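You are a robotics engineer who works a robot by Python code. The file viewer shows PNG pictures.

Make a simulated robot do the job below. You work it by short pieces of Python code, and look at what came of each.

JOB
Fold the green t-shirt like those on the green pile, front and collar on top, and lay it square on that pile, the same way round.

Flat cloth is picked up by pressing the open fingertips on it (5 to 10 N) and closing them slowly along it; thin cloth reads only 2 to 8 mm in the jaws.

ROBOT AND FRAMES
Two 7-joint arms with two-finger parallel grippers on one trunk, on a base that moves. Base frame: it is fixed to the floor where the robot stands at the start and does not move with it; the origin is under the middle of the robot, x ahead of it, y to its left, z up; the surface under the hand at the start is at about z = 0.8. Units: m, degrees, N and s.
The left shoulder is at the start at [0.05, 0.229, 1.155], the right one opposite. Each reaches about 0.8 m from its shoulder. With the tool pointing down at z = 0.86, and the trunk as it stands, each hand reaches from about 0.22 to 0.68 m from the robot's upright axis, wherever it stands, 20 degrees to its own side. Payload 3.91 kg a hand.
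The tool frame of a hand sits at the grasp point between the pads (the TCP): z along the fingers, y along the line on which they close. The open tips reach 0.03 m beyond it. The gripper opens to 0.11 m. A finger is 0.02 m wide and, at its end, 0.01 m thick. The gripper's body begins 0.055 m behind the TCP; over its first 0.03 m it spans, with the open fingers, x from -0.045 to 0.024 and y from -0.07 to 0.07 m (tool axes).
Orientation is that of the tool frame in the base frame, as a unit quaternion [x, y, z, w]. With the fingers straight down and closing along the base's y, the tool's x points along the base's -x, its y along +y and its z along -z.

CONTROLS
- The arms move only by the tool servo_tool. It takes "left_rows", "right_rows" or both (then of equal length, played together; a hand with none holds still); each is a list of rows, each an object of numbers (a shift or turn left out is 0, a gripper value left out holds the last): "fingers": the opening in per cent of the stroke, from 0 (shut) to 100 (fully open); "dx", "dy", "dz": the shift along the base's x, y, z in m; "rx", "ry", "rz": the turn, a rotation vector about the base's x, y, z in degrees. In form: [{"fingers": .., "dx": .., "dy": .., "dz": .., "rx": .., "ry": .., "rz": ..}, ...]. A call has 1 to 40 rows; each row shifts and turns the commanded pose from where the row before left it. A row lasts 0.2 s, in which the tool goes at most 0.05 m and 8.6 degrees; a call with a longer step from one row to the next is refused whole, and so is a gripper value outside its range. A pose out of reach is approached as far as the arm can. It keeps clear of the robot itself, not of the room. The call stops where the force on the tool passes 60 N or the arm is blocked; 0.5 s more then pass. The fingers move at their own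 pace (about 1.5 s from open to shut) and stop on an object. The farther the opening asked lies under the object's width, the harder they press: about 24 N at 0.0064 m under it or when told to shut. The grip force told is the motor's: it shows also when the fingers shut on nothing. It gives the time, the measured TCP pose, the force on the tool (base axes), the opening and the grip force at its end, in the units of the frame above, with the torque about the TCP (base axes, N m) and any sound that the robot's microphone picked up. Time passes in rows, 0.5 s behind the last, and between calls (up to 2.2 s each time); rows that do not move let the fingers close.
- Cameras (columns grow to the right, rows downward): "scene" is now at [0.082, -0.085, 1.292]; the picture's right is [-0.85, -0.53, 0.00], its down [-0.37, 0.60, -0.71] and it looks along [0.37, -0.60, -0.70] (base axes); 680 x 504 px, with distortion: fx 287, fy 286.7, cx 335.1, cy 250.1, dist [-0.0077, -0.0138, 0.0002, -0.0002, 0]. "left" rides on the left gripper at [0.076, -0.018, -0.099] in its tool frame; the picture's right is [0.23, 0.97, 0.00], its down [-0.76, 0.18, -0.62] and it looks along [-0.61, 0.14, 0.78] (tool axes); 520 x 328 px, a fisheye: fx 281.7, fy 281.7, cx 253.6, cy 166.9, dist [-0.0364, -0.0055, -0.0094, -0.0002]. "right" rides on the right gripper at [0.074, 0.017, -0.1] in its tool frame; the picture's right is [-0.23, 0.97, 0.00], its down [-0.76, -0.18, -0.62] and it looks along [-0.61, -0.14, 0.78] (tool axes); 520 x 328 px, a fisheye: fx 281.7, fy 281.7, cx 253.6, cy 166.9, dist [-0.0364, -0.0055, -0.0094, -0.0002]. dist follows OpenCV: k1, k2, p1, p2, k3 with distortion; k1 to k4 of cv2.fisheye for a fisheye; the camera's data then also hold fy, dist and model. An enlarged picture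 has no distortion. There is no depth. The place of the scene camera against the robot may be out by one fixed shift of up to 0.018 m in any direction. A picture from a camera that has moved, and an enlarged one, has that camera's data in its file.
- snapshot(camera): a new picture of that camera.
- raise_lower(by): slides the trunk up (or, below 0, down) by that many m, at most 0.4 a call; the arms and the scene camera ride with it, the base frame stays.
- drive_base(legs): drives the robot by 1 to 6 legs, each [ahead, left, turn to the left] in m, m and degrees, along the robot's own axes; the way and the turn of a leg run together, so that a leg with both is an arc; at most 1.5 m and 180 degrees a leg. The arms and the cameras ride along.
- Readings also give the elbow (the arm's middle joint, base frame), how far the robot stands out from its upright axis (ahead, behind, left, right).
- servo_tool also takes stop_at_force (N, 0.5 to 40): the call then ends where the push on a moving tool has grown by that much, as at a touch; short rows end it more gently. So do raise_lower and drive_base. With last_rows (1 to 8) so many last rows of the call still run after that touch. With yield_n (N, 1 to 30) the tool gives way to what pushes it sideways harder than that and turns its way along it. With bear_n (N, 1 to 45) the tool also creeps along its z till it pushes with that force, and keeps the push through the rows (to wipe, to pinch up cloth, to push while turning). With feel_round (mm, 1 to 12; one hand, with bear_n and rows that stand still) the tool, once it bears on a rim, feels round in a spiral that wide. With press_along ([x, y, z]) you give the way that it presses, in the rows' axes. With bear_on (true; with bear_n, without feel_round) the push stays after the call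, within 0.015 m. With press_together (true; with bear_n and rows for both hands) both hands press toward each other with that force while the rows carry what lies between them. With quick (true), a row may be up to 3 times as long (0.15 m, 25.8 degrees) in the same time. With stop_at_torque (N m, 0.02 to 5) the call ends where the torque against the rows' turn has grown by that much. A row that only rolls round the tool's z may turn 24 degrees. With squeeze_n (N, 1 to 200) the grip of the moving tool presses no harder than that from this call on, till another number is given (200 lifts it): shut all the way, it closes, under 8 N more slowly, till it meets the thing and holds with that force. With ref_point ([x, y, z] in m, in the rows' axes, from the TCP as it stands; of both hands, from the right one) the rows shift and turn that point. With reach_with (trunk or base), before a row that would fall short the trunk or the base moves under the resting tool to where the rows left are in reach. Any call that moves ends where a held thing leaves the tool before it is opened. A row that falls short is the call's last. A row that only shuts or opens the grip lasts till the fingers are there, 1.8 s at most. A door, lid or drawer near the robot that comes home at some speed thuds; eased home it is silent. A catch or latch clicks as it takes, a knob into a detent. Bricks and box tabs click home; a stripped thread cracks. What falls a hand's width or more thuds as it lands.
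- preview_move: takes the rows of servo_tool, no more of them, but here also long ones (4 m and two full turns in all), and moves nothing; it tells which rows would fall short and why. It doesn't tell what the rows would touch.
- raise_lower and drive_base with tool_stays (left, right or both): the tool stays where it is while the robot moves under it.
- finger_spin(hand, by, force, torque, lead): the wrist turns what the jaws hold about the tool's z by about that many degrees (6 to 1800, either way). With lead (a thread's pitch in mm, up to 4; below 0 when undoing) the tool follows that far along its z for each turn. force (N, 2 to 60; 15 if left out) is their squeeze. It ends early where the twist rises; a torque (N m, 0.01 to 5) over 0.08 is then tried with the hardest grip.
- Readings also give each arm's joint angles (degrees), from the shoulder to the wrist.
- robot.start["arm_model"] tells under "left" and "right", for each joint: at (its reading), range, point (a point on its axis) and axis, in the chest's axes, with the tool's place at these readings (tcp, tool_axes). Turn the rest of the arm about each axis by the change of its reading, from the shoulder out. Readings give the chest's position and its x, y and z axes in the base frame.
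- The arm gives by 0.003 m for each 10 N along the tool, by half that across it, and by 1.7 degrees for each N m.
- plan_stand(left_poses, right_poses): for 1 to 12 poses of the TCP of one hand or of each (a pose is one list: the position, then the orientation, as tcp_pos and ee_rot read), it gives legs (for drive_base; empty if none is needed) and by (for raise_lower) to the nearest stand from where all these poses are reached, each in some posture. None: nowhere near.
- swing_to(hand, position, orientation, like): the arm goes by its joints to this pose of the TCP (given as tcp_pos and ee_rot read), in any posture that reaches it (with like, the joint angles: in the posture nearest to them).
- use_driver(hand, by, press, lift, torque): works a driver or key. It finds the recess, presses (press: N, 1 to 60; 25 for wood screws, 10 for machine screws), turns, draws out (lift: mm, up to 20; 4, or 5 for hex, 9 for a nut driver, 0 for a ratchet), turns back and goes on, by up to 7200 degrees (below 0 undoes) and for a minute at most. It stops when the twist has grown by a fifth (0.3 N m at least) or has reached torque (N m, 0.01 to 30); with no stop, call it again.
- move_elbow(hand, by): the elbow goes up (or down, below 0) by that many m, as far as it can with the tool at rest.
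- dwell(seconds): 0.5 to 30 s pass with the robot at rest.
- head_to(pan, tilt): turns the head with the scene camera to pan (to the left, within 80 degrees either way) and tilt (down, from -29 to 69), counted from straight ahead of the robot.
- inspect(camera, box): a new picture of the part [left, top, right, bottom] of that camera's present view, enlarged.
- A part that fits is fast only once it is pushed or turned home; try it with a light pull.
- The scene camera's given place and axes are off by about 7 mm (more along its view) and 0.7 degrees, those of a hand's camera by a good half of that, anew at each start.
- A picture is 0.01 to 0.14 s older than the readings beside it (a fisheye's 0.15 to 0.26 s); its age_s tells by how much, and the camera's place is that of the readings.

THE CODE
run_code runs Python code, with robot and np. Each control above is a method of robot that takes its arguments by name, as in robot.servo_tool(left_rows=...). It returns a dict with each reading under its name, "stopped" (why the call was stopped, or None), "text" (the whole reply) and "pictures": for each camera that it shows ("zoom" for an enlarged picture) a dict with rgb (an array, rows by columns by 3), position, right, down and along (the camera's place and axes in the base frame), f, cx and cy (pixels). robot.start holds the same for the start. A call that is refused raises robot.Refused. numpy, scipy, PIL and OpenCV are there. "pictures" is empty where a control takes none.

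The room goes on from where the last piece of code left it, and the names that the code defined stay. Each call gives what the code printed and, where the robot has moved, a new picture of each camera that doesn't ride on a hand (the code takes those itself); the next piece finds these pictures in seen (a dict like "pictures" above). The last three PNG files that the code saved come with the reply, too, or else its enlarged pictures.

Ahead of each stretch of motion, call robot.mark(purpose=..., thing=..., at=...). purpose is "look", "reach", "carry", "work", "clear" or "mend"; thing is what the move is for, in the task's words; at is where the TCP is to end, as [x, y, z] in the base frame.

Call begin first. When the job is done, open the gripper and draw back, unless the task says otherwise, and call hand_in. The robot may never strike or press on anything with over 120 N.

Request:
begin()

```text
The code runs in /workdir/runs/start0.
time_s: 0.0
left_tcp_pos: [0.4121, -0.032, 1.0507]
left_ee_rot: [0.005, 1.0, 0.0, -0.002]
left_force: [0.0, 0.0, 0.0]
left_torque: [0.0, 0.0, 0.0]
left_grip_width: 0.1099
left_finger_force: 0.0
left_joint angles: [100.3, 9.7, -86.5, 91.3, -79.5, 94.9, -98.1]
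left_elbow: [0.354, 0.262, 1.2109]
right_tcp_pos: [0.3252, -0.4273, 1.0945]
right_ee_rot: [0.003, 1.0, -0.002, -0.004]
right_force: [0.0, 0.0, 0.0]
right_torque: [0.0, 0.0, 0.0]
right_grip_width: 0.1099
right_finger_force: 0.1
right_joint angles: [55.0, 87.6, -28.5, 114.5, -79.6, 115.1, -151.3]
right_elbow: [0.078, -0.5378, 1.1561]
trunk travel left (down, up): [-0.375, 0.128]
robot x, y, heading: [0.0002, -0.0004, 0.1]
stands out: [0.46, 0.3, 0.32, 0.6]
chest position: [0.0001, 0.0001, 1.1549]
chest axes: [[1.0, 0.0, 0.0], [0.0, 1.0, 0.0], [0.0, 0.0, 1.0]]
head pan, tilt: [-58.2, 44.8]
at 0 s; pictures: scene
```

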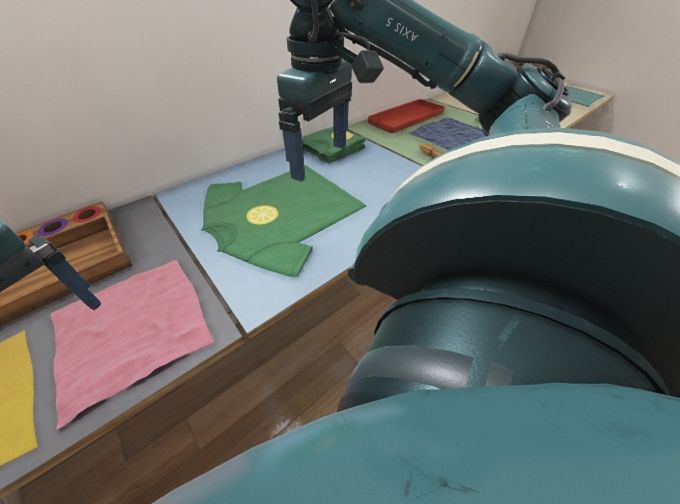

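```python
print(robot.start.keys())
print({k:v for k,v in robot.start['pictures']['scene'].items() if k!='rgb'})
print(robot.start['arm_model'])
a=robot.inspect(camera='scene',box=[180,110,400,290])
b=robot.inspect(camera='scene',box=[285,110,385,180])
r=robot.snapshot(camera='right')
print(r['text'])
from PIL import Image
Image.fromarray(a['pictures']['zoom']['rgb']).save('a.png')
Image.fromarray(b['pictures']['zoom']['rgb']).save('b.png')
Image.fromarray(r['pictures']['right']['rgb']).save('c.png')
```

```text
dict_keys(['stopped', 'text', 'time_s', 'left_tcp_pos', 'left_ee_rot', 'left_force', 'left_torque', 'left_grip_width', 'left_finger_force', 'left_joint angles', 'left_elbow', 'right_tcp_pos', 'right_ee_rot', 'right_force', 'right_torque', 'right_grip_width', 'right_finger_force', 'right_joint angles', 'right_elbow', 'trunk travel left (down, up)', 'robot x, y, heading', 'stands out', 'chest position', 'chest axes', 'head pan, tilt', 'pictures', 'arm_model'])
{'position': array([ 0.082, -0.085,  1.292]), 'right': array([-0.85  , -0.5268,  0.    ]), 'down': array([-0.3712,  0.599 , -0.7095]), 'along': array([ 0.3738, -0.6031, -0.7047]), 'f': 287.0, 'cx': 335.1, 'cy': 250.1, 'fy': 286.7, 'dist': array([-0.0077, -0.0138,  0.0002, -0.0002,  0.    ]), 'model': 'radial', 'age_s': 0.106}
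{'left': {'at': [100.33, 9.7, -86.52, 91.35, -79.47, 94.94, -98.14], 'range': [[-66.0, 170.0], [-23.0, 147.0], [-147.0, 147.0], [2.0, 144.0], [-164.0, 164.0], [-115.0, 115.0], [-172.0, 172.0]], 'point': [[0.05, 0.1646, 0.0], [0.05, 0.229, 0.0], [0.1402, 0.2447, 0.0164], [0.3537, 0.2616, 0.0566], [0.3858, 0.1697, 0.0684], [0.4127, -0.0318, 0.0859], [0.4125, -0.0318, 0.0309]], 'axis': [[0.0, -1.0, 0.0], [-0.1794, 0.0, 0.9838], [-0.9697, -0.1685, -0.1768], [0.1891, -0.0599, -0.9801], [-0.1318, 0.9876, -0.0858], [0.9912, 0.132, -0.0032], [0.0032, 0.0001, 1.0]], 'slides': [False, False, False, False, False, False, False], 'tcp': [0.4121, -0.0318, -0.1041], 'tool_axes': [[-0.9999, 0.0097, 0.0032], [0.0097, 1.0, -0.0001], [-0.0032, -0.0001, -1.0]]}, 'right': {'at': [54.98, 87.61, -28.48, 114.5, -79.64, 115.06, -151.33], 'range': [[-66.0, 170.0], [-23.0, 147.0], [-147.0, 147.0], [2.0, 144.0], [-164.0, 164.0], [-115.0, 115.0], [-172.0, 172.0]], 'point': [[0.05, -0.1646, 0.0], [0.05, -0.229, 0.0], [0.0532, -0.3219, -0.0022], [0.0785, -0.5383, 0.0015], [0.1633, -0.5148, 0.0447], [0.3265, -0.4266, 0.1296], [0.3261, -0.4268, 0.0746]], 'axis': [[0.0, -1.0, 0.0], [-0.5738, 0.0, -0.819], [0.0341, -0.9991, -0.0239], [-0.4456, -0.0366, 0.8945], [0.7999, 0.4324, 0.4161], [-0.4755, 0.8797, 0.0001], [-0.0072, -0.0038, -1.0]], 'slides': [False, False, False, False, False, False, False], 'tcp': [0.3251, -0.4274, -0.0604], 'tool_axes': [[-1.0, 0.0049, 0.0072], [0.0048, 1.0, -0.0039], [-0.0072, -0.0038, -1.0]]}}
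taken
at 0 s; pictures: a.png, b.png, c.png
```

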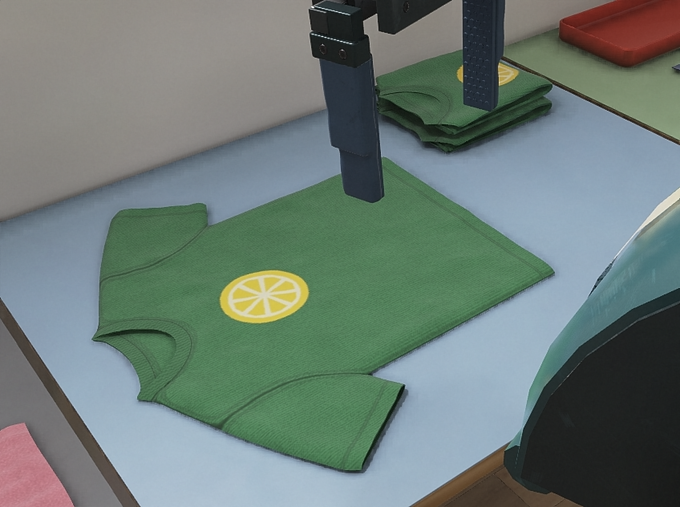

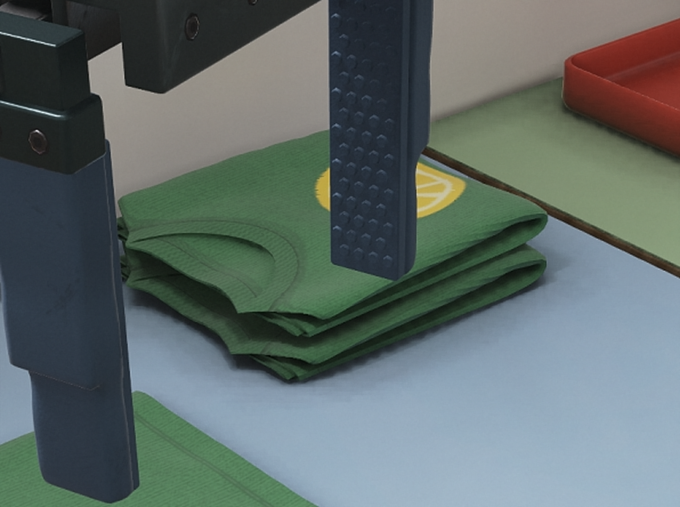

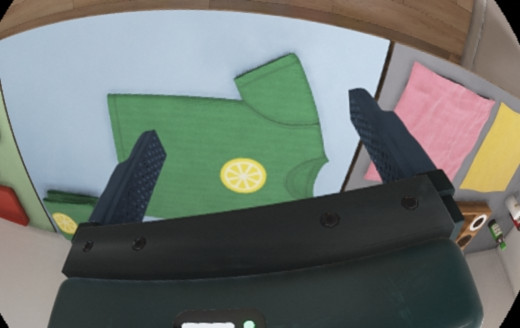

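```python
import cv2
from PIL import Image, ImageDraw
from scipy.spatial.transform import Rotation as Rot
def proj(c,P):
    P=np.atleast_2d(np.array(P,float)); d=P-np.array(c['position'])
    X=d@np.array(c['right']);Y=d@np.array(c['down']);Z=d@np.array(c['along'])
    m=c.get('model'); D=c.get('dist'); fy=c.get('fy',c['f'])
    if m=='fisheye':
        r=np.hypot(X,Y)+1e-12; th=np.arctan2(r,Z)
        td=th*(1+D[0]*th**2+D[1]*th**4+D[2]*th**6+D[3]*th**8)
        x=X/r*td;y=Y/r*td; bad=th>1.25
    else:
        x=X/Z;y=Y/Z; bad=(Z<=0.01)|(x*x+y*y>2.6)
        if m=='radial':
            r2=x*x+y*y;k=1+D[0]*r2+D[1]*r2**2+D[4]*r2**3
            x,y=x*k+2*D[2]*x*y+D[3]*(r2+2*x*x),y*k+D[2]*(r2+2*y*y)+2*D[3]*x*y
    uv=np.c_[c['f']*x+c['cx'],fy*y+c['cy']]; uv[bad]=-1000
    return uv
def ray(c,u,v):
    m=c.get('model'); D=c.get('dist'); fy=c.get('fy',c['f'])
    K=np.array([[c['f'],0,c['cx']],[0,fy,c['cy']],[0,0,1.]])
    p=np.array([[[u,v]]],float)
    if m=='fisheye': x,y=cv2.fisheye.undistortPoints(p,K,np.array(D,float))[0,0]
    elif m=='radial': x,y=cv2.undistortPoints(p,K,np.array(D,float))[0,0]
    else: x,y=(u-c['cx'])/c['f'],(v-c['cy'])/fy
    d=x*np.array(c['right'])+y*np.array(c['down'])+np.array(c['along'])
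    return d/np.linalg.norm(d)
def onz(c,u,v,z=0.8):
    d=ray(c,u,v);p=np.array(c['position']);return p+d*(z-p[2])/d[2]
def tri(obs):
    A=np.zeros((3,3));b=np.zeros(3)
    for c,u,v in obs:
        d=ray(c,u,v);M=np.eye(3)-np.outer(d,d);A+=M;b+=M@np.array(c['position'])
    P=np.linalg.solve(A,b);return P,[np.round(proj(c,P)[0]-[u,v],1) for c,u,v in obs]
def ortho(c,x0,x1,y0,y1,z=0.8,s=1000,grid=0.1):
    # x right, y up
    xs=np.arange(x0,x1,1/s);ys=np.arange(y1,y0,-1/s)
    X,Y=np.meshgrid(xs,ys);uv=proj(c,np.c_[X.ravel(),Y.ravel(),np.full(X.size,z)]).astype(np.float32)
    im=cv2.remap(c['rgb'],uv[:,0].reshape(X.shape),uv[:,1].reshape(X.shape),cv2.INTER_CUBIC)
    if grid:
        for g in np.arange(np.ceil(x0/grid)*grid,x1,grid):
            k=int(round((g-x0)*s));cv2.line(im,(k,0),(k,im.shape[0]),(255,255,255),1);cv2.putText(im,'%.2f'%g,(k+2,12),0,0.4,(255,0,0),1)
        for g in np.arange(np.ceil(y0/grid)*grid,y1,grid):
            k=int(round((y1-g)*s));cv2.line(im,(0,k),(im.shape[1],k),(255,255,255),1);cv2.putText(im,'%.2f'%g,(2,k-2),0,0.4,(255,0,0),1)
    return im
def save(im,n): Image.fromarray(im).save(n)
S0=robot.start['pictures']['scene'];R0=r['pictures']['right'];ZA=a['pictures']['zoom'];ZB=b['pictures']['zoom']
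print({k:v for k,v in R0.items() if k!='rgb'});print({k:v for k,v in ZA.items() if k!='rgb'})
save(ortho(S0,-0.3,0.9,-1.2,0.2,s=600),'a.png')
save(ortho(R0,-0.3,0.9,-1.2,0.2,s=600),'b.png')
L0=robot.snapshot(camera='left')['pictures']['left']
save(L0['rgb'],'c.png')
```

```text
{'position': array([ 0.2522, -0.4094,  1.1945]), 'right': array([ 0.2324,  0.9726, -0.0059]), 'down': array([ 0.7648, -0.179 ,  0.6188]), 'along': array([ 0.6008, -0.1483, -0.7856]), 'f': 281.7, 'cx': 253.6, 'cy': 166.9, 'fy': 281.7, 'dist': array([-0.0364, -0.0055, -0.0094, -0.0002]), 'model': 'fisheye', 'age_s': 0.214}
{'position': array([ 0.082, -0.085,  1.292]), 'right': array([-0.85  , -0.5268,  0.    ]), 'down': array([-0.3712,  0.599 , -0.7095]), 'along': array([ 0.3738, -0.6031, -0.7047]), 'f': 801.2, 'cx': 467.3, 'cy': 394.8, 'age_s': 0.106}
at 0 s; pictures: a.png, b.png, c.png
```

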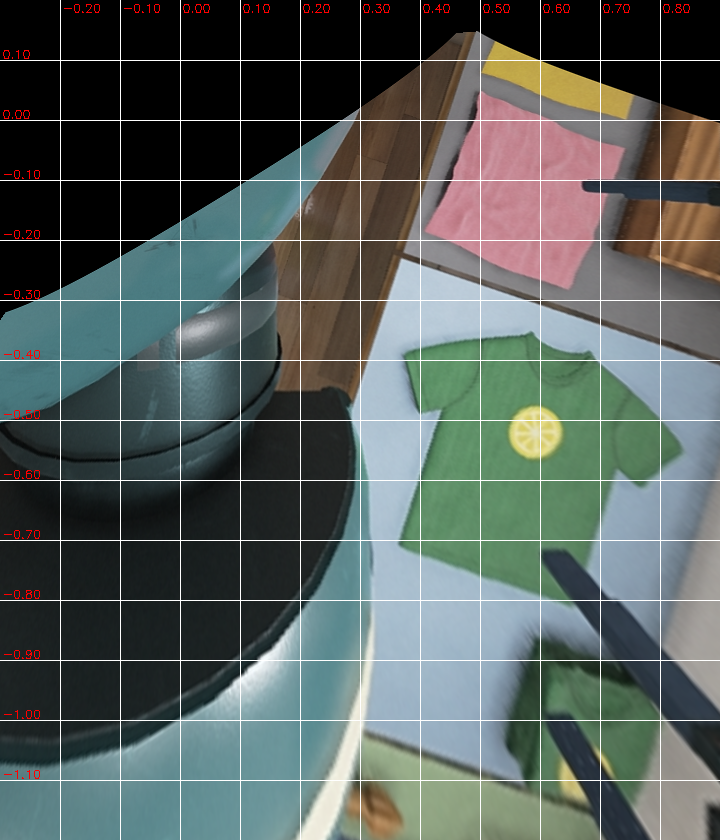

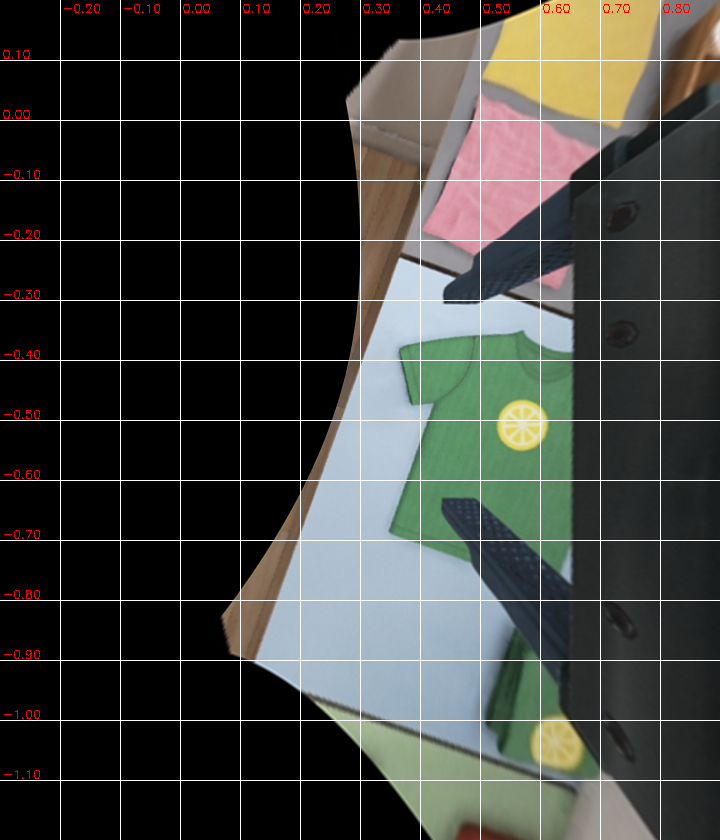

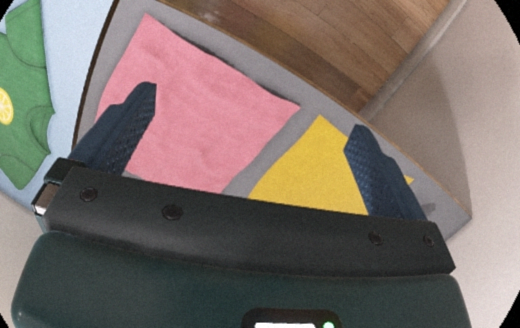

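```python
print(tri([(ZA,265,296),(R0,243,175)]))
print(tri([(ZA,555,272),(R0,108,94)]))
print(tri([(ZA,363,471),(R0,295,53)]))
print(tri([(ZA,404,384),(R0,235,78)]))
print(tri([(ZA,138,399),(R0,328,160)]))
print(tri([(S0,247,337),(R0,390,41)]))
ang=np.radians(-19.8);n=np.array([np.cos(ang),np.sin(ang),0]);l=np.array([-np.sin(ang),np.cos(ang),0])
def T(u,v,z): return u*n+v*l+np.array([0,0,z])
def qd(yaw=0): return list((Rot.from_euler('z',np.degrees(ang)+yaw,degrees=True)*Rot.from_quat([0,1,0,0])).as_quat())
for u in [0.8,0.85,0.9,0.95,1.0]:
    res=robot.plan_stand(left_poses=[list(T(u,-0.2,0.83))+qd()],right_poses=[list(T(u,-0.55,0.83))+qd()])
    print(u,res['text'])
z1=robot.inspect(camera='scene',box=[195,200,275,260])['pictures']['zoom'];save(z1['rgb'],'a.png')
z1=robot.inspect(camera='scene',box=[260,225,330,285])['pictures']['zoom'];save(z1['rgb'],'b.png')
z1=robot.inspect(camera='right',box=[30,170,130,245])['pictures']['zoom'];save(z1['rgb'],'c.png')
```

```text
(array([ 0.56126935, -0.5018791 ,  0.81752723]), [array([5.6, 3.5]), array([1.6, 3.1])])
(array([ 0.3387706 , -0.65690844,  0.83902686]), [array([-0.2,  0. ]), array([-0.1, -0.1])])
(array([ 0.36080571, -0.37991713,  0.81476768]), [array([-1.5, -0.5]), array([-0.5, -0.7])])
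(array([ 0.3784548 , -0.46683215,  0.82652519]), [array([2.4, 0.6]), array([0.9, 1.2])])
(array([ 0.57300425, -0.34921035,  0.8028342 ]), [array([5.2, 3.4]), array([1.1, 2.6])])
(array([ 0.36700022, -0.22542604,  0.7926877 ]), [array([-0.7, -0.3]), array([-0.5, -0.8])])
0.8 legs: [[0.15, -0.375, 0.0], [0.0, 0.0, -15.0]]
by: -0.1
0.85 legs: [[0.15, -0.375, 0.0], [0.0, 0.0, -15.0]]
by: -0.1
0.9 legs: None
by: None
0.95 legs: None
by: None
1.0 legs: None
by: None
at 0 s; pictures: scene, a.png, b.png, c.png
```

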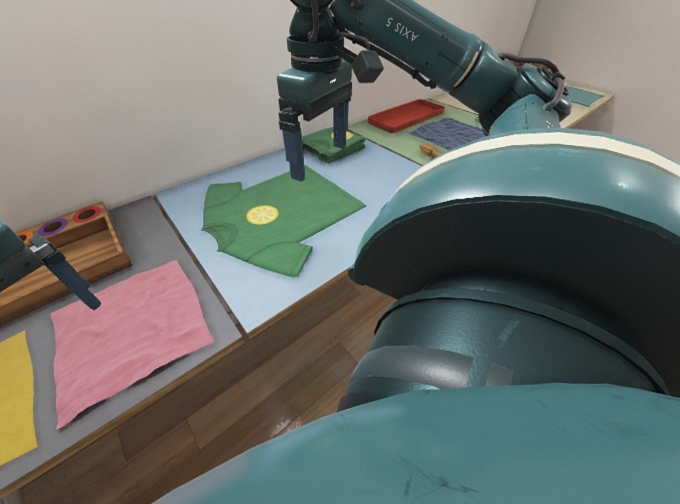

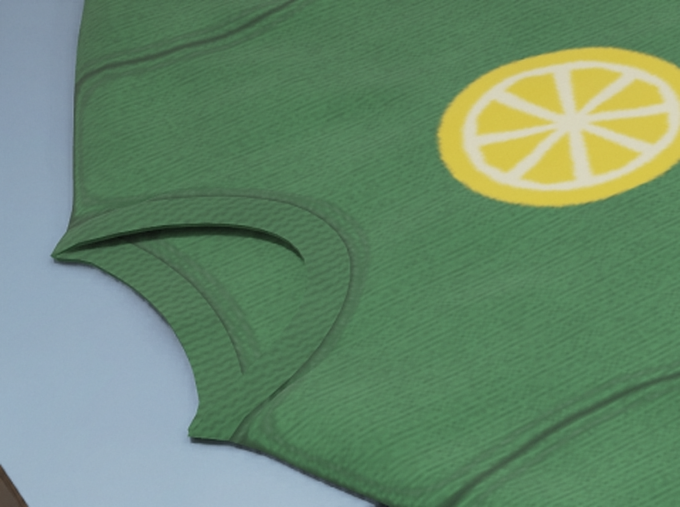

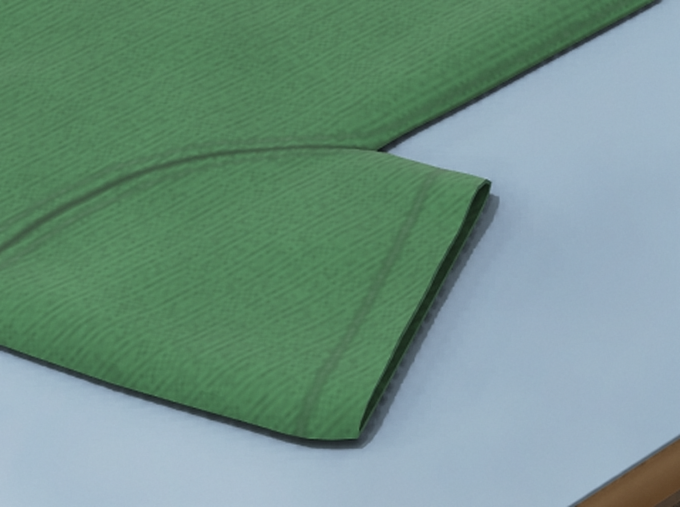

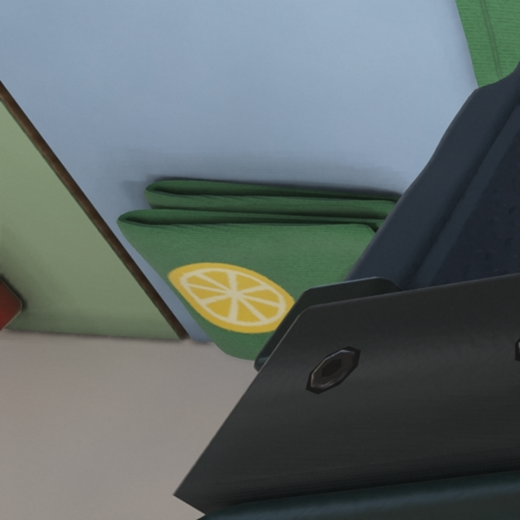

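```python
ang=np.radians(-19.5);n=np.array([np.cos(ang),np.sin(ang),0]);l=np.array([-np.sin(ang),np.cos(ang),0])
D=T(0.245,-0.345,0)
vv=Rot.from_euler('z',-ang/2).apply(D)/(np.sin(ang/2)/(ang/2))
print(D,vv)
robot.mark(purpose='reach',thing='green t-shirt',at=[float(x) for x in T(0.57,-0.77,1.09)])
res=robot.drive_base(legs=[[float(vv[0]),float(vv[1]),-19.6]])
print(res['text'])
res=robot.head_to(pan=-12,tilt=48)
print(res['text'])
```

```text
[ 0.1157838  -0.40699399  0.        ] [ 0.18392203 -0.38335497  0.        ]
time_s: 4.0
left_tcp_pos: [0.4956, -0.5731, 1.0509]
left_ee_rot: [0.174, 0.985, 0.0, -0.002]
left_force: [0.0, 0.0, 0.0]
left_torque: [0.0, 0.01, -0.01]
left_grip_width: 0.1099
left_finger_force: 0.1
left_joint angles: [100.3, 9.7, -86.5, 91.3, -79.5, 94.9, -98.1]
left_elbow: [0.538, -0.2769, 1.211]
right_tcp_pos: [0.2823, -0.9173, 1.0946]
right_ee_rot: [0.171, 0.985, -0.001, -0.004]
right_force: [0.1, -0.1, 0.3]
right_torque: [0.02, 0.0, 0.01]
right_grip_width: 0.1099
right_finger_force: 0.1
right_joint angles: [55.0, 87.6, -28.5, 114.5, -79.6, 115.1, -151.3]
right_elbow: [0.013, -0.94, 1.1561]
trunk travel left (down, up): [-0.375, 0.128]
robot x, y, heading: [0.1186, -0.4073, -19.5]
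stands out: [0.46, 0.3, 0.32, 0.6]
chest position: [0.1175, -0.4062, 1.1548]
chest axes: [[0.9432, -0.3322, 0.0002], [0.3322, 0.9432, -0.0001], [-0.0001, 0.0002, 1.0]]
head pan, tilt: [-58.2, 44.8]
time_s: 5.5
left_tcp_pos: [0.4958, -0.5734, 1.0508]
left_ee_rot: [0.174, 0.985, 0.0, -0.002]
left_force: [0.1, -0.1, 0.1]
left_torque: [0.02, 0.02, -0.02]
left_grip_width: 0.1099
left_finger_force: 0.0
left_joint angles: [100.3, 9.7, -86.5, 91.3, -79.5, 94.9, -98.1]
left_elbow: [0.538, -0.2769, 1.211]
right_tcp_pos: [0.2824, -0.9176, 1.0944]
right_ee_rot: [0.171, 0.985, -0.001, -0.004]
right_force: [-0.2, 0.0, 0.1]
right_torque: [-0.01, -0.03, 0.01]
right_grip_width: 0.1099
right_finger_force: 0.0
right_joint angles: [55.0, 87.6, -28.5, 114.5, -79.6, 115.1, -151.3]
right_elbow: [0.013, -0.94, 1.1561]
trunk travel left (down, up): [-0.375, 0.128]
robot x, y, heading: [0.1187, -0.4075, -19.5]
stands out: [0.46, 0.3, 0.32, 0.6]
chest position: [0.1177, -0.4065, 1.1548]
chest axes: [[0.9432, -0.3322, 0.0], [0.3322, 0.9432, 0.0], [0.0, 0.0, 1.0]]
head pan, tilt: [-12.1, 48.1]
at 6 s; pictures: scene
```

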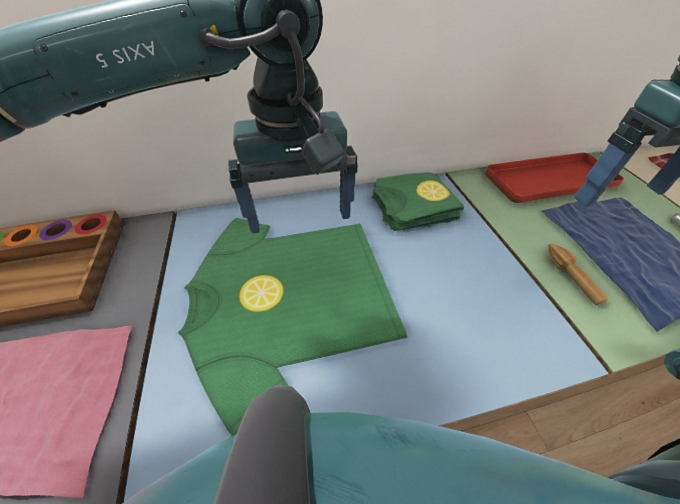

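```python
S1=seen['scene'];print({k:v for k,v in S1.items() if k!='rgb'})
def toT(P): P=np.array(P);return np.array([P@n,P@l,P[2]])
def orthoT(c,u0,u1,v0,v1,z=0.8,s=1000,grid=0.05):
    # picture up = +u (away), picture left = +v
    vs=np.arange(v1,v0,-1/s);us=np.arange(u1,u0,-1/s)
    V,U=np.meshgrid(vs,us);P=U.ravel()[:,None]*n+V.ravel()[:,None]*l+np.array([0,0,z])
    uv=proj(c,P).astype(np.float32)
    im=cv2.remap(c['rgb'],uv[:,0].reshape(U.shape),uv[:,1].reshape(U.shape),cv2.INTER_CUBIC)
    if grid:
        ov=im.copy()
        for g in np.arange(np.ceil(v0/grid)*grid,v1,grid):
            k=int(round((v1-g)*s));cv2.line(ov,(k,0),(k,im.shape[0]),(255,255,255),1)
        for g in np.arange(np.ceil(u0/grid)*grid,u1,grid):
            k=int(round((u1-g)*s));cv2.line(ov,(0,k),(im.shape[1],k),(255,255,255),1)
        im=cv2.addWeighted(ov,0.35,im,0.65,0)
        for g in np.arange(np.ceil(v0/grid)*grid,v1,grid):
            k=int(round((v1-g)*s));cv2.putText(im,'%.2f'%g,(k+2,12),0,0.38,(255,0,0),1)
        for g in np.arange(np.ceil(u0/grid)*grid,u1,grid):
            k=int(round((u1-g)*s));cv2.putText(im,'%.2f'%g,(2,k-2),0,0.38,(255,0,0),1)
    return im
def zoom(cam,box): return robot.inspect(camera=cam,box=box)['pictures']['zoom']
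ZP=zoom('scene',[362,160,476,245]);save(ZP['rgb'],'a.png')
ZS=zoom('scene',[140,160,480,445])
save(orthoT(ZS,0.40,1.05,-0.88,-0.05,s=1200),'b.png')
L1=robot.snapshot(camera='left')['pictures']['left'];R1=robot.snapshot(camera='right')['pictures']['right']
save(np.vstack([L1['rgb'],R1['rgb']]),'c.png')
```

```text
{'position': array([ 0.2275, -0.4666,  1.2865]), 'right': array([-0.5221, -0.8529,  0.    ]), 'down': array([-0.6344,  0.3883, -0.6685]), 'along': array([ 0.5701, -0.349 , -0.7438]), 'f': 287.0, 'cx': 335.1, 'cy': 250.1, 'fy': 286.7, 'dist': array([-0.0077, -0.0138,  0.0002, -0.0002,  0.    ]), 'model': 'radial', 'age_s': 0.098}
at 6 s; pictures: a.png, b.png, c.png
```

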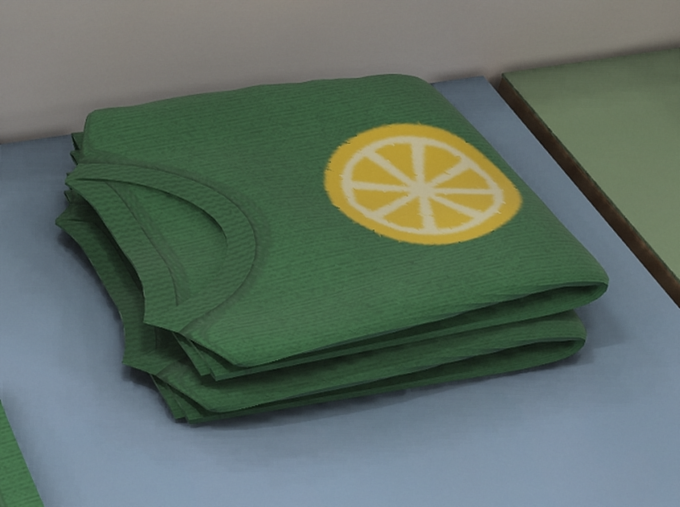

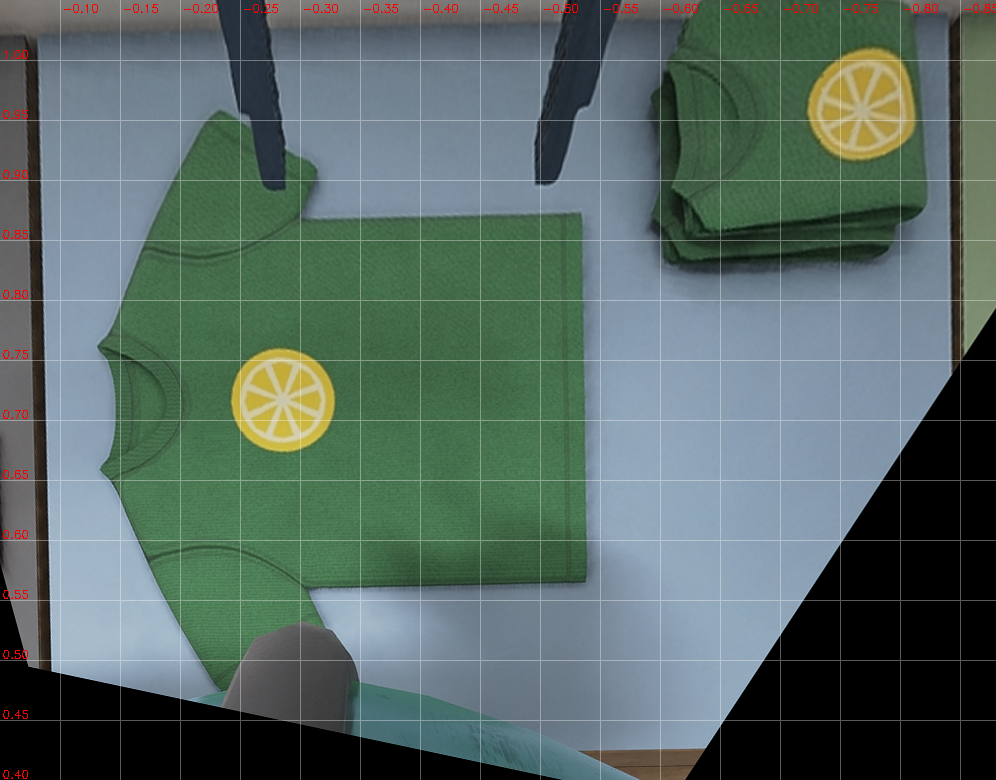

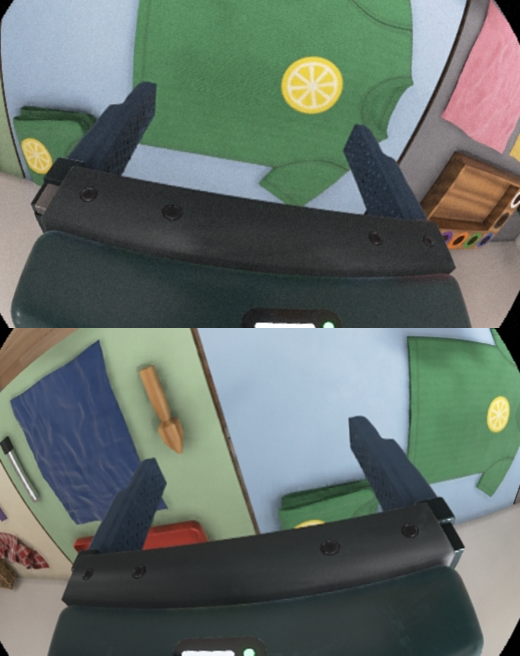

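```python
ZL1=zoom('left',[5,95,125,195]);save(ZL1['rgb'],'a.png')
ZR1=zoom('right',[270,135,390,215]);save(ZR1['rgb'],'b.png')
ZL2=zoom('left',[120,0,440,215]);save(ZL2['rgb'],'c.png')
ZR2=zoom('right',[390,0,520,180])
```

```text
at 6 s; pictures: a.png, b.png, c.png
```

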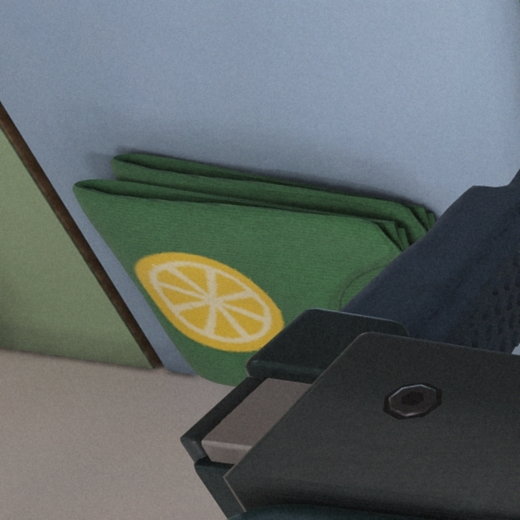

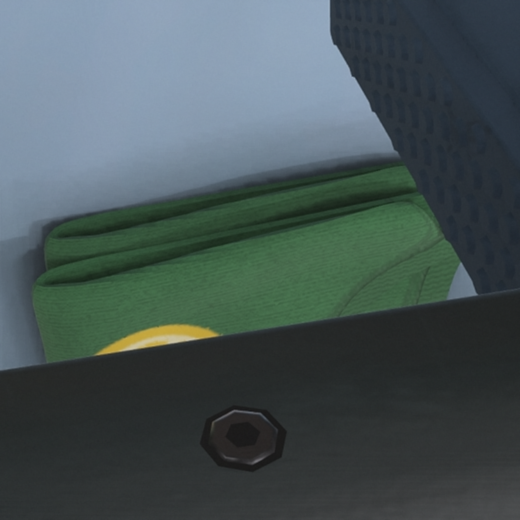

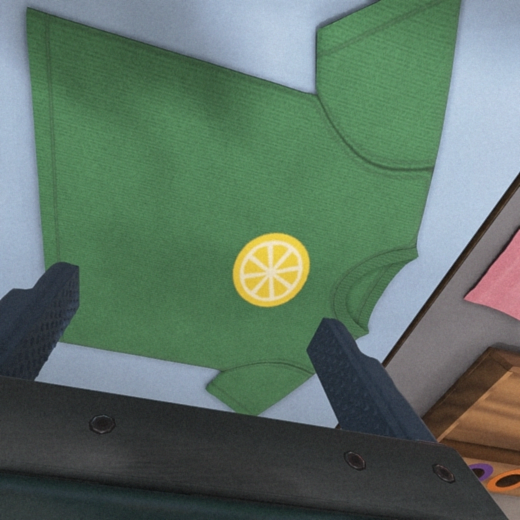

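```python
np.set_printoptions(precision=4,suppress=True)
def tt(name,obs):
    P,e=tri(obs);print(name,toT(P),e)
def o2p(c,px,py,u1=1.05,v1=-0.05,s=1200,z=0.8):
    return tuple(proj(c,T(u1-py/s,v1-px/s,z))[0])
tt('lemon',[(ZS,*o2p(ZS,283,400)),(ZL2,271,271)])
tt('lemon',[(ZS,*o2p(ZS,283,400)),(ZL2,271,271),(R1,498,413-328)])
tt('hem near',[(ZS,*o2p(ZS,586,582)),(ZL2,27,7)])
tt('hem near',[(ZS,*o2p(ZS,586,582)),(ZL2,27,7),(R1,409,337-328)])
tt('pit near',[(ZS,*o2p(ZS,307,588)),(ZL2,317,95)])
tt('pit far',[(ZS,*o2p(ZS,303,218)),(ZL2,220,370)])
tt('collar near',[(ZS,*o2p(ZS,100,470)),(ZL2,417,257)])
tt('collar far',[(ZS,*o2p(ZS,98,346)),(ZL2,368,333)])
tt('pile lemon',[(ZP,422,189),(ZL1,212,302)])
tt('pile top NR',[(ZP,607,287),(ZL1,74,187)])
tt('pile top NR',[(ZP,607,287),(ZL1,74,187),(ZR1,35,285)])
tt('pile bot NR',[(ZP,585,343),(ZL1,111,163),(ZR1,47,234)])
tt('pile top NL',[(ZP,240,366),(ZL1,376,222),(ZR1,412,203)])
tt('table corner',[(ZP,481,76),(ZL1,165,370)])
for z in [0.845]:
    save(orthoT(ZP,0.78,1.05,-0.85,-0.53,z=z,s=2500,grid=0.02),'a.png')
save(orthoT(ZL2,0.42,1.0,-0.6,-0.08,z=0.803,s=1500),'b.png')
```

```text
lemon [ 0.6875 -0.2941  0.839 ] [array([1.9, 0.7]), array([1.6, 1.4])]
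lemon [ 0.7087 -0.2862  0.7983] [array([0.9, 6.5]), array([-4.9,  6.7]), array([ 1.6, -0.3])]
hem near [ 0.5537 -0.5236  0.8254] [array([-5. ,  2.2]), array([-8.7, -2.4])]
hem near [ 0.5583 -0.532   0.8059] [array([-2.3,  4.8]), array([-8.3, 10.1]), array([ 1.4, -2. ])]
pit near [ 0.552  -0.307   0.8219] [array([-1.6, -0.2]), array([-1.5, -1.2])]
pit far [ 0.8118 -0.3125  0.8517] [array([3.1, 1.7]), array([2.4, 2.5])]
collar near [ 0.6495 -0.1412  0.8114] [array([2.3, 1.4]), array([1.5, 1.9])]
collar far [ 0.7445 -0.1432  0.8162] [array([3. , 2.4]), array([1.9, 2.9])]
pile lemon [ 0.8692 -0.7068  0.8632] [array([-8.6, 19.7]), array([-13.1,   9.9])]
pile top NR [ 0.8075 -0.7578  0.8546] [array([-9.1, 18.3]), array([-15.1,   8.7])]
pile top NR [ 0.8276 -0.7847  0.8294] [array([ 6.1, 25.6]), array([-5.5, 11.6]), array([5.7, 6.6])]
pile bot NR [ 0.8167 -0.7757  0.8105] [array([ 6.1, 24.4]), array([-4.3,  8.5]), array([6. , 9.5])]
pile top NL [ 0.8172 -0.6204  0.8267] [array([ 2.3, 25.4]), array([-7.4, 13.4]), array([5.5, 1.3])]
table corner [ 0.9663 -0.7873  0.8417] [array([-6.2, 21. ]), array([-11.4,  11.2])]
at 6 s; pictures: a.png, b.png
```

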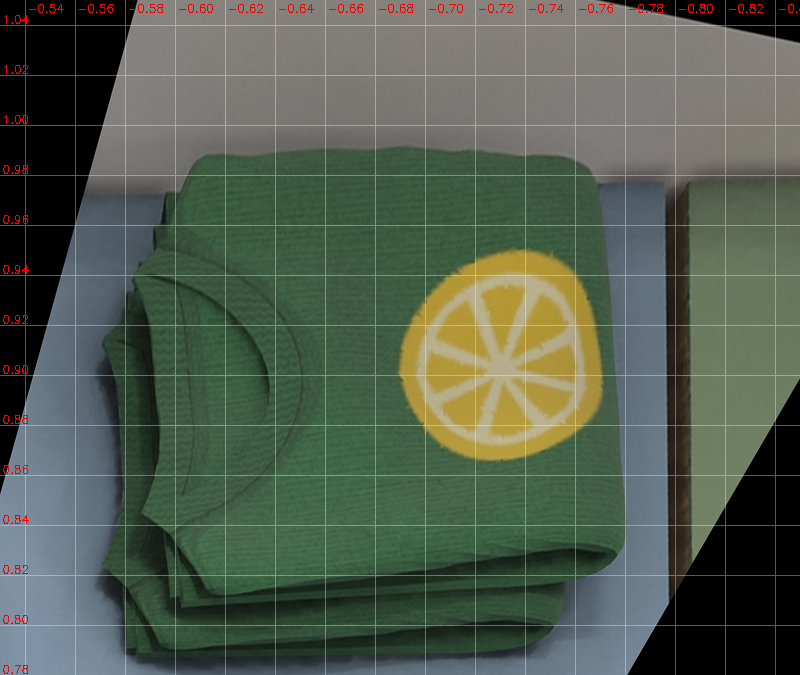

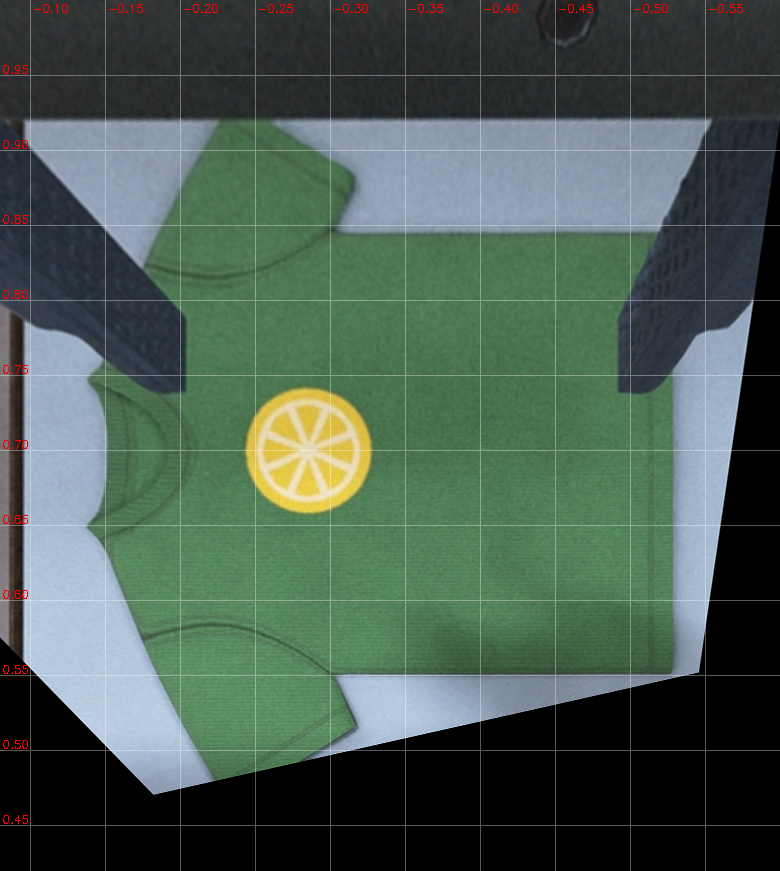

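```python
st=res
def tool(st,h): return np.array(st[h+'_tcp_pos']),Rot.from_quat(st[h+'_ee_rot'])
def tips(st,h):
    p,R=tool(st,h);w=st[h+'_grip_width']/2
    return np.array([p+R.apply([x,s*(w+t),0.03]) for s in(-1,1) for t in (0,0.01) for x in (-0.01,0.01)])
def mark(c,Ps,col=(255,0,0)):
    im=c['rgb'].copy()
    for u,v in proj(c,Ps): cv2.circle(im,(int(round(u)),int(round(v))),2,col,-1)
    return im
ZF=zoom('scene',[225,150,370,250]);save(mark(ZF,tips(st,'left')),'a.png');print(proj(ZF,tips(st,'left')))
ZG=zoom('scene',[560,130,680,220]);save(mark(ZG,tips(st,'right')),'b.png');print(proj(ZG,tips(st,'right')))
save(np.hstack([ZS['rgb'],cv2.resize(ZR2['rgb'],(520,520))[:ZS['rgb'].shape[0]]]) if ZS['rgb'].shape[0]<=520 else ZS['rgb'],'c.png');print(ZS['rgb'].shape,ZR2['rgb'].shape)
```

```text
[[526.2964 323.6876]
 [540.3328 368.3013]
 [558.9182 319.3006]
 [574.0087 363.615 ]
 [153.1198 373.8732]
 [154.5662 421.9845]
 [117.7703 378.627 ]
 [117.9733 427.0768]]
[[440.636  346.5967]
 [514.1326 392.515 ]
 [471.9489 341.8476]
 [546.3303 387.4169]
 [ 80.85   401.1635]
 [143.555  451.1907]
 [ 46.6172 406.3554]
 [108.2354 456.7831]]
(507, 680, 3) (520, 520, 3)
at 6 s; pictures: a.png, b.png, c.png
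```

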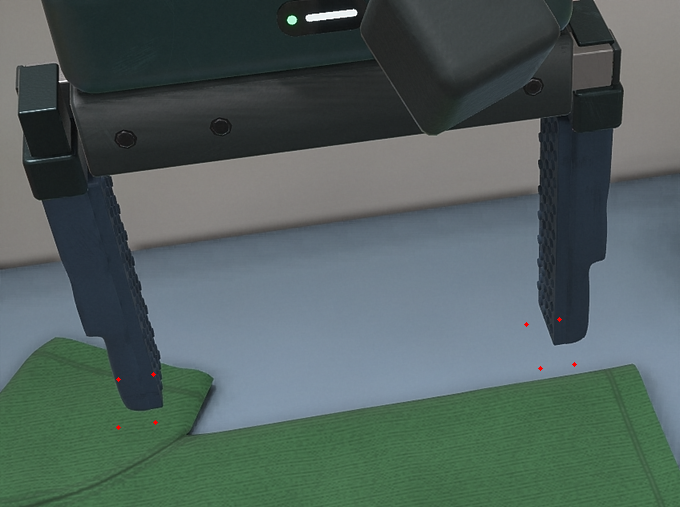

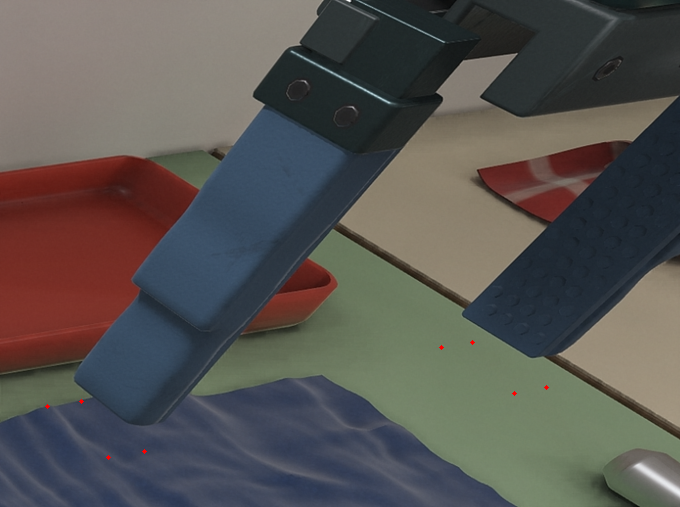

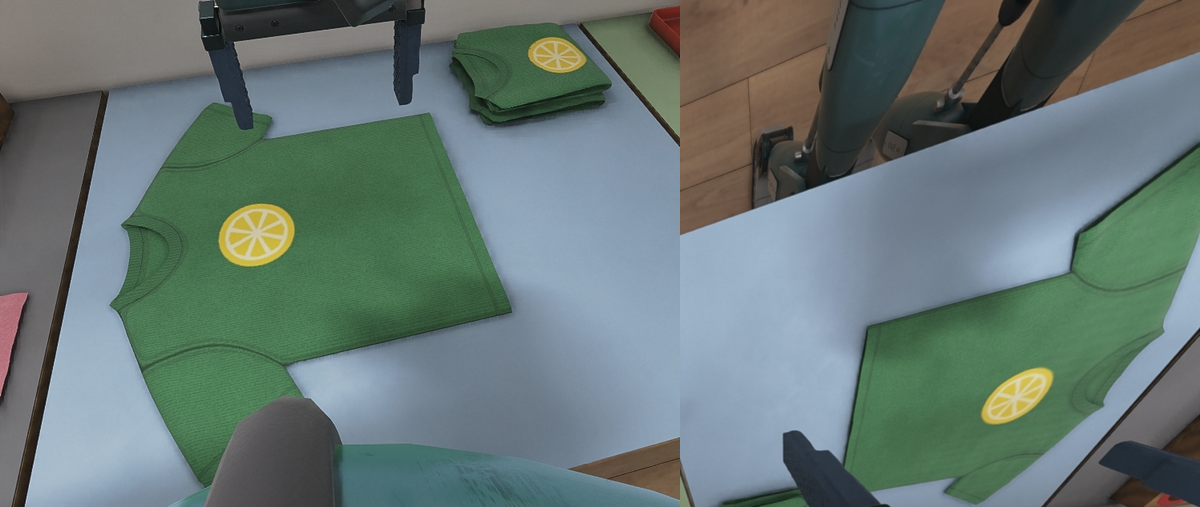

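```python
from scipy.optimize import least_squares
st0=robot.start
def corr(c,x):
    A=np.array([c['right'],c['down'],c['along']]).T
    A2=A@Rot.from_rotvec(x[:3]).as_matrix();d=dict(c)
    d['position']=np.array(c['position'])+A@x[3:6];d['right'],d['down'],d['along']=A2.T
    return d
tl=tips(st,'left');tr=tips(st,'right');tr0=tips(st0,'right')
known=[('s',ZF,tl[0],540,305,'l1'),('s',ZF,tl[1],555,345,'l1'),('s',ZF,tl[5],162,407,'l1'),('s',ZF,tl[4],161,360,'l1'),
('s',ZG,tr[0],463,316,'r1'),('s',ZG,tr[1],535,358,'r1'),('s',ZG,tr[6],74,380,'r1'),
('s',ZB,tr0[0],331,264,'r0'),('s',ZB,tr0[1],403,281,'r0'),('s',ZB,tr0[5],140,492,'r0')]
F={ # name:(kind, obs)
'lemon':('c',[('s',ZS,257,235),('l',ZL2,271,271),('r',ZR2,1018-680,396),('s',ZA,265,296),('r',R0,243,175)]),
'hemN':('c',[('s',ZS,511,312),('l',ZL2,27,7),('r',ZR2,868-680,327),('s',ZA,555,272),('r',R0,108,94)]),
'hemF':('c',[('s',ZS,429,113),('s',ZA,384,157)]),
'pitN':('c',[('s',ZS,287,364),('l',ZL2,317,95),('r',ZR2,1071-680,272),('s',ZA,370,374)]),
'pitF':('c',[('s',ZS,265,139),('l',ZL2,220,370),('s',ZA,208,225)]),
'colN':('c',[('s',ZS,110,305),('l',ZL2,417,257),('r',ZR2,1164-680,332),('s',ZA,138,399),('r',R0,328,160)]),
'colF':('c',[('s',ZS,122,225),('l',ZL2,368,333),('r',ZR2,1104-680,406),('s',ZA,93,339)]),
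'slN1':('c',[('l',ZL2,317,29),('r',ZR2,1077-680,234),('s',ZA,404,384),('r',R0,235,78)]),
'slN2':('c',[('s',ZA,363,471),('r',R0,295,53)]),
'slF1':('c',[('s',ZS,272,118),('l',ZL2,206,387),('r',ZR2,945-680,491),('s',ZA,206,204)]),
'slF2':('c',[('s',ZS,213,103),('s',ZA,121,210)]),
'shN':('c',[('s',ZS,143,371),('l',ZL2,433,169),('s',ZA,221,428)]),
'plem':('f',[('s',ZP,422,189),('l',ZL1,212,302)]),
'pNRt':('f',[('s',ZP,607,287),('l',ZL1,74,187),('r',ZR1,35,285),('s',ZB,547,216)]),
'pNRb':('f',[('s',ZP,585,343),('l',ZL1,111,163),('r',ZR1,47,234),('s',ZB,546,264)]),
'pNLt':('f',[('s',ZP,240,366),('l',ZL1,376,222),('r',ZR1,412,203),('s',ZB,325,318)]),
'pcolN':('f',[('s',ZP,144,322),('s',ZB,238,312)]),
'pcolF':('f',[('s',ZP,66,181),('s',ZB,127,243)]),
'tBR':('t',[('s',ZP,481,76),('l',ZL1,165,370)]),
'tFL':('t',[('s',S0,247,337),('r',R0,390,41)]),
}
names=list(F)
def unpack(x):
    cam={'s':x[0:6],'l':x[6:12],'r':x[12:18]};sh=x[18:21];zt=x[21];off={'l1':x[22:25],'r1':x[25:28],'r0':x[28:31]};d0=x[31:34]
    return cam,sh,zt,off,d0,x[34:].reshape(-1,3)
startpics=[id(ZA),id(ZB),id(R0),id(S0)]
def cc(k,c,cam,sh):
    d=corr(c,cam[k])
    if k=='s': d['position']=d['position']+(sh if id(c) in startpics else Rot.from_euler('z',ang).apply(sh))
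    return d
def resid(x):
    cam,sh,zt,off,d0,Ps=unpack(x);r=[]
    r+=list(cam['s'][:3]/0.009)+list(cam['s'][3:]/0.006)+list(sh/0.008)
    for k in 'lr': r+=list(cam[k][:3]/0.006)+list(cam[k][3:]/0.004)
    r+=[(zt-0.8)/0.01]
    for k in off: r+=list(off[k]/0.002)
    r+=list(d0/[0.003,0.003,0.003])
    for k,c,P,u,v,o in known: r+=list((proj(cc(k,c,cam,sh),P+off[o])[0]-[u,v])/4)
    for nm,P in zip(names,Ps):
        kind,obs=F[nm]
        if kind=='c': r.append((P[2]-zt-0.005)/0.002)
        if kind=='t': r.append((P[2]-zt)/0.001)
        for k,c,u,v in obs:
            Q=P
            if id(c) in startpics: Q=Rot.from_euler('z',d0[2]).apply(P)+[d0[0],d0[1],0]
            r+=list((proj(cc(k,c,cam,sh),Q)[0]-[u,v])/max(1.0,c['f']/500))
    return np.array(r)
x0=np.r_[np.zeros(21),0.8,np.zeros(12),np.concatenate([onz(F[k][1][0][1],*F[k][1][0][2:],z=0.805 if F[k][0]!='f' else 0.84) for k in names])]
sol=least_squares(resid,x0,loss='soft_l1',x_scale=0.01)
cam,sh,zt,off,d0,Ps=unpack(sol.x)
print(sol.cost,cam,sh,zt,off,d0)
C=np.linalg.inv(sol.jac.T@sol.jac);print('zt sd',C[21,21]**.5)
PT={}
for nm,P in zip(names,Ps): PT[nm]=toT(P);print(nm,toT(P))
def fix(c,k='s'):
    d=corr(c,cam[k])
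    if k=='s': d['position']=d['position']+Rot.from_euler('z',ang).apply(sh)
    return d
save(orthoT(fix(ZS),0.40,1.05,-0.88,-0.05,z=zt+0.005,s=1200),'a.png')
save(orthoT(fix(ZP),0.76,1.03,-0.85,-0.53,z=PT['plem'][2],s=2500,grid=0.02),'b.png')
```

```text
8235.914639324435 {'s': array([-0.0174,  0.0647,  0.1027, -0.0327,  0.0432,  0.0073]), 'l': array([-0.0674,  0.0391, -0.0871, -0.0225,  0.116 , -0.0036]), 'r': array([-0.0042,  0.042 , -0.0336,  0.0104,  0.0043, -0.0505])} [ 0.0268  0.0075 -0.0534] 0.7618415093366346 {'l1': array([-0.0013, -0.0025, -0.0012]), 'r1': array([-0.0003, -0.0043,  0.0065]), 'r0': array([-0.0005, -0.0048,  0.0054])} [-0.0166  0.0242 -0.002 ]
zt sd 0.05333067029480134
lemon [ 0.6776 -0.2753  0.7694]
hemN [ 0.5235 -0.4736  0.7665]
hemF [ 0.7788 -0.5044  0.7667]
pitN [ 0.5427 -0.2764  0.7689]
pitF [ 0.8065 -0.3064  0.7672]
colN [ 0.6521 -0.1355  0.7656]
colF [ 0.7369 -0.1467  0.7685]
slN1 [ 0.6142 -0.3092  0.7638]
slN2 [ 0.4554 -0.1975  0.7664]
slF1 [ 0.8379 -0.3215  0.7671]
slF2 [ 0.892  -0.2577  0.7675]
shN [ 0.5793 -0.164   0.7681]
plem [ 0.8479 -0.7212  0.7423]
pNRt [ 0.7855 -0.7727  0.725 ]
pNRb [ 0.7792 -0.7607  0.7046]
pNLt [ 0.7783 -0.6018  0.7416]
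pcolN [ 0.7981 -0.5701  0.7581]
pcolF [ 0.8798 -0.576   0.7644]
tBR [ 0.9084 -0.8159  0.7429]
tFL [ 0.4479 -0.0642  0.7203]
at 6 s; pictures: a.png, b.png
```

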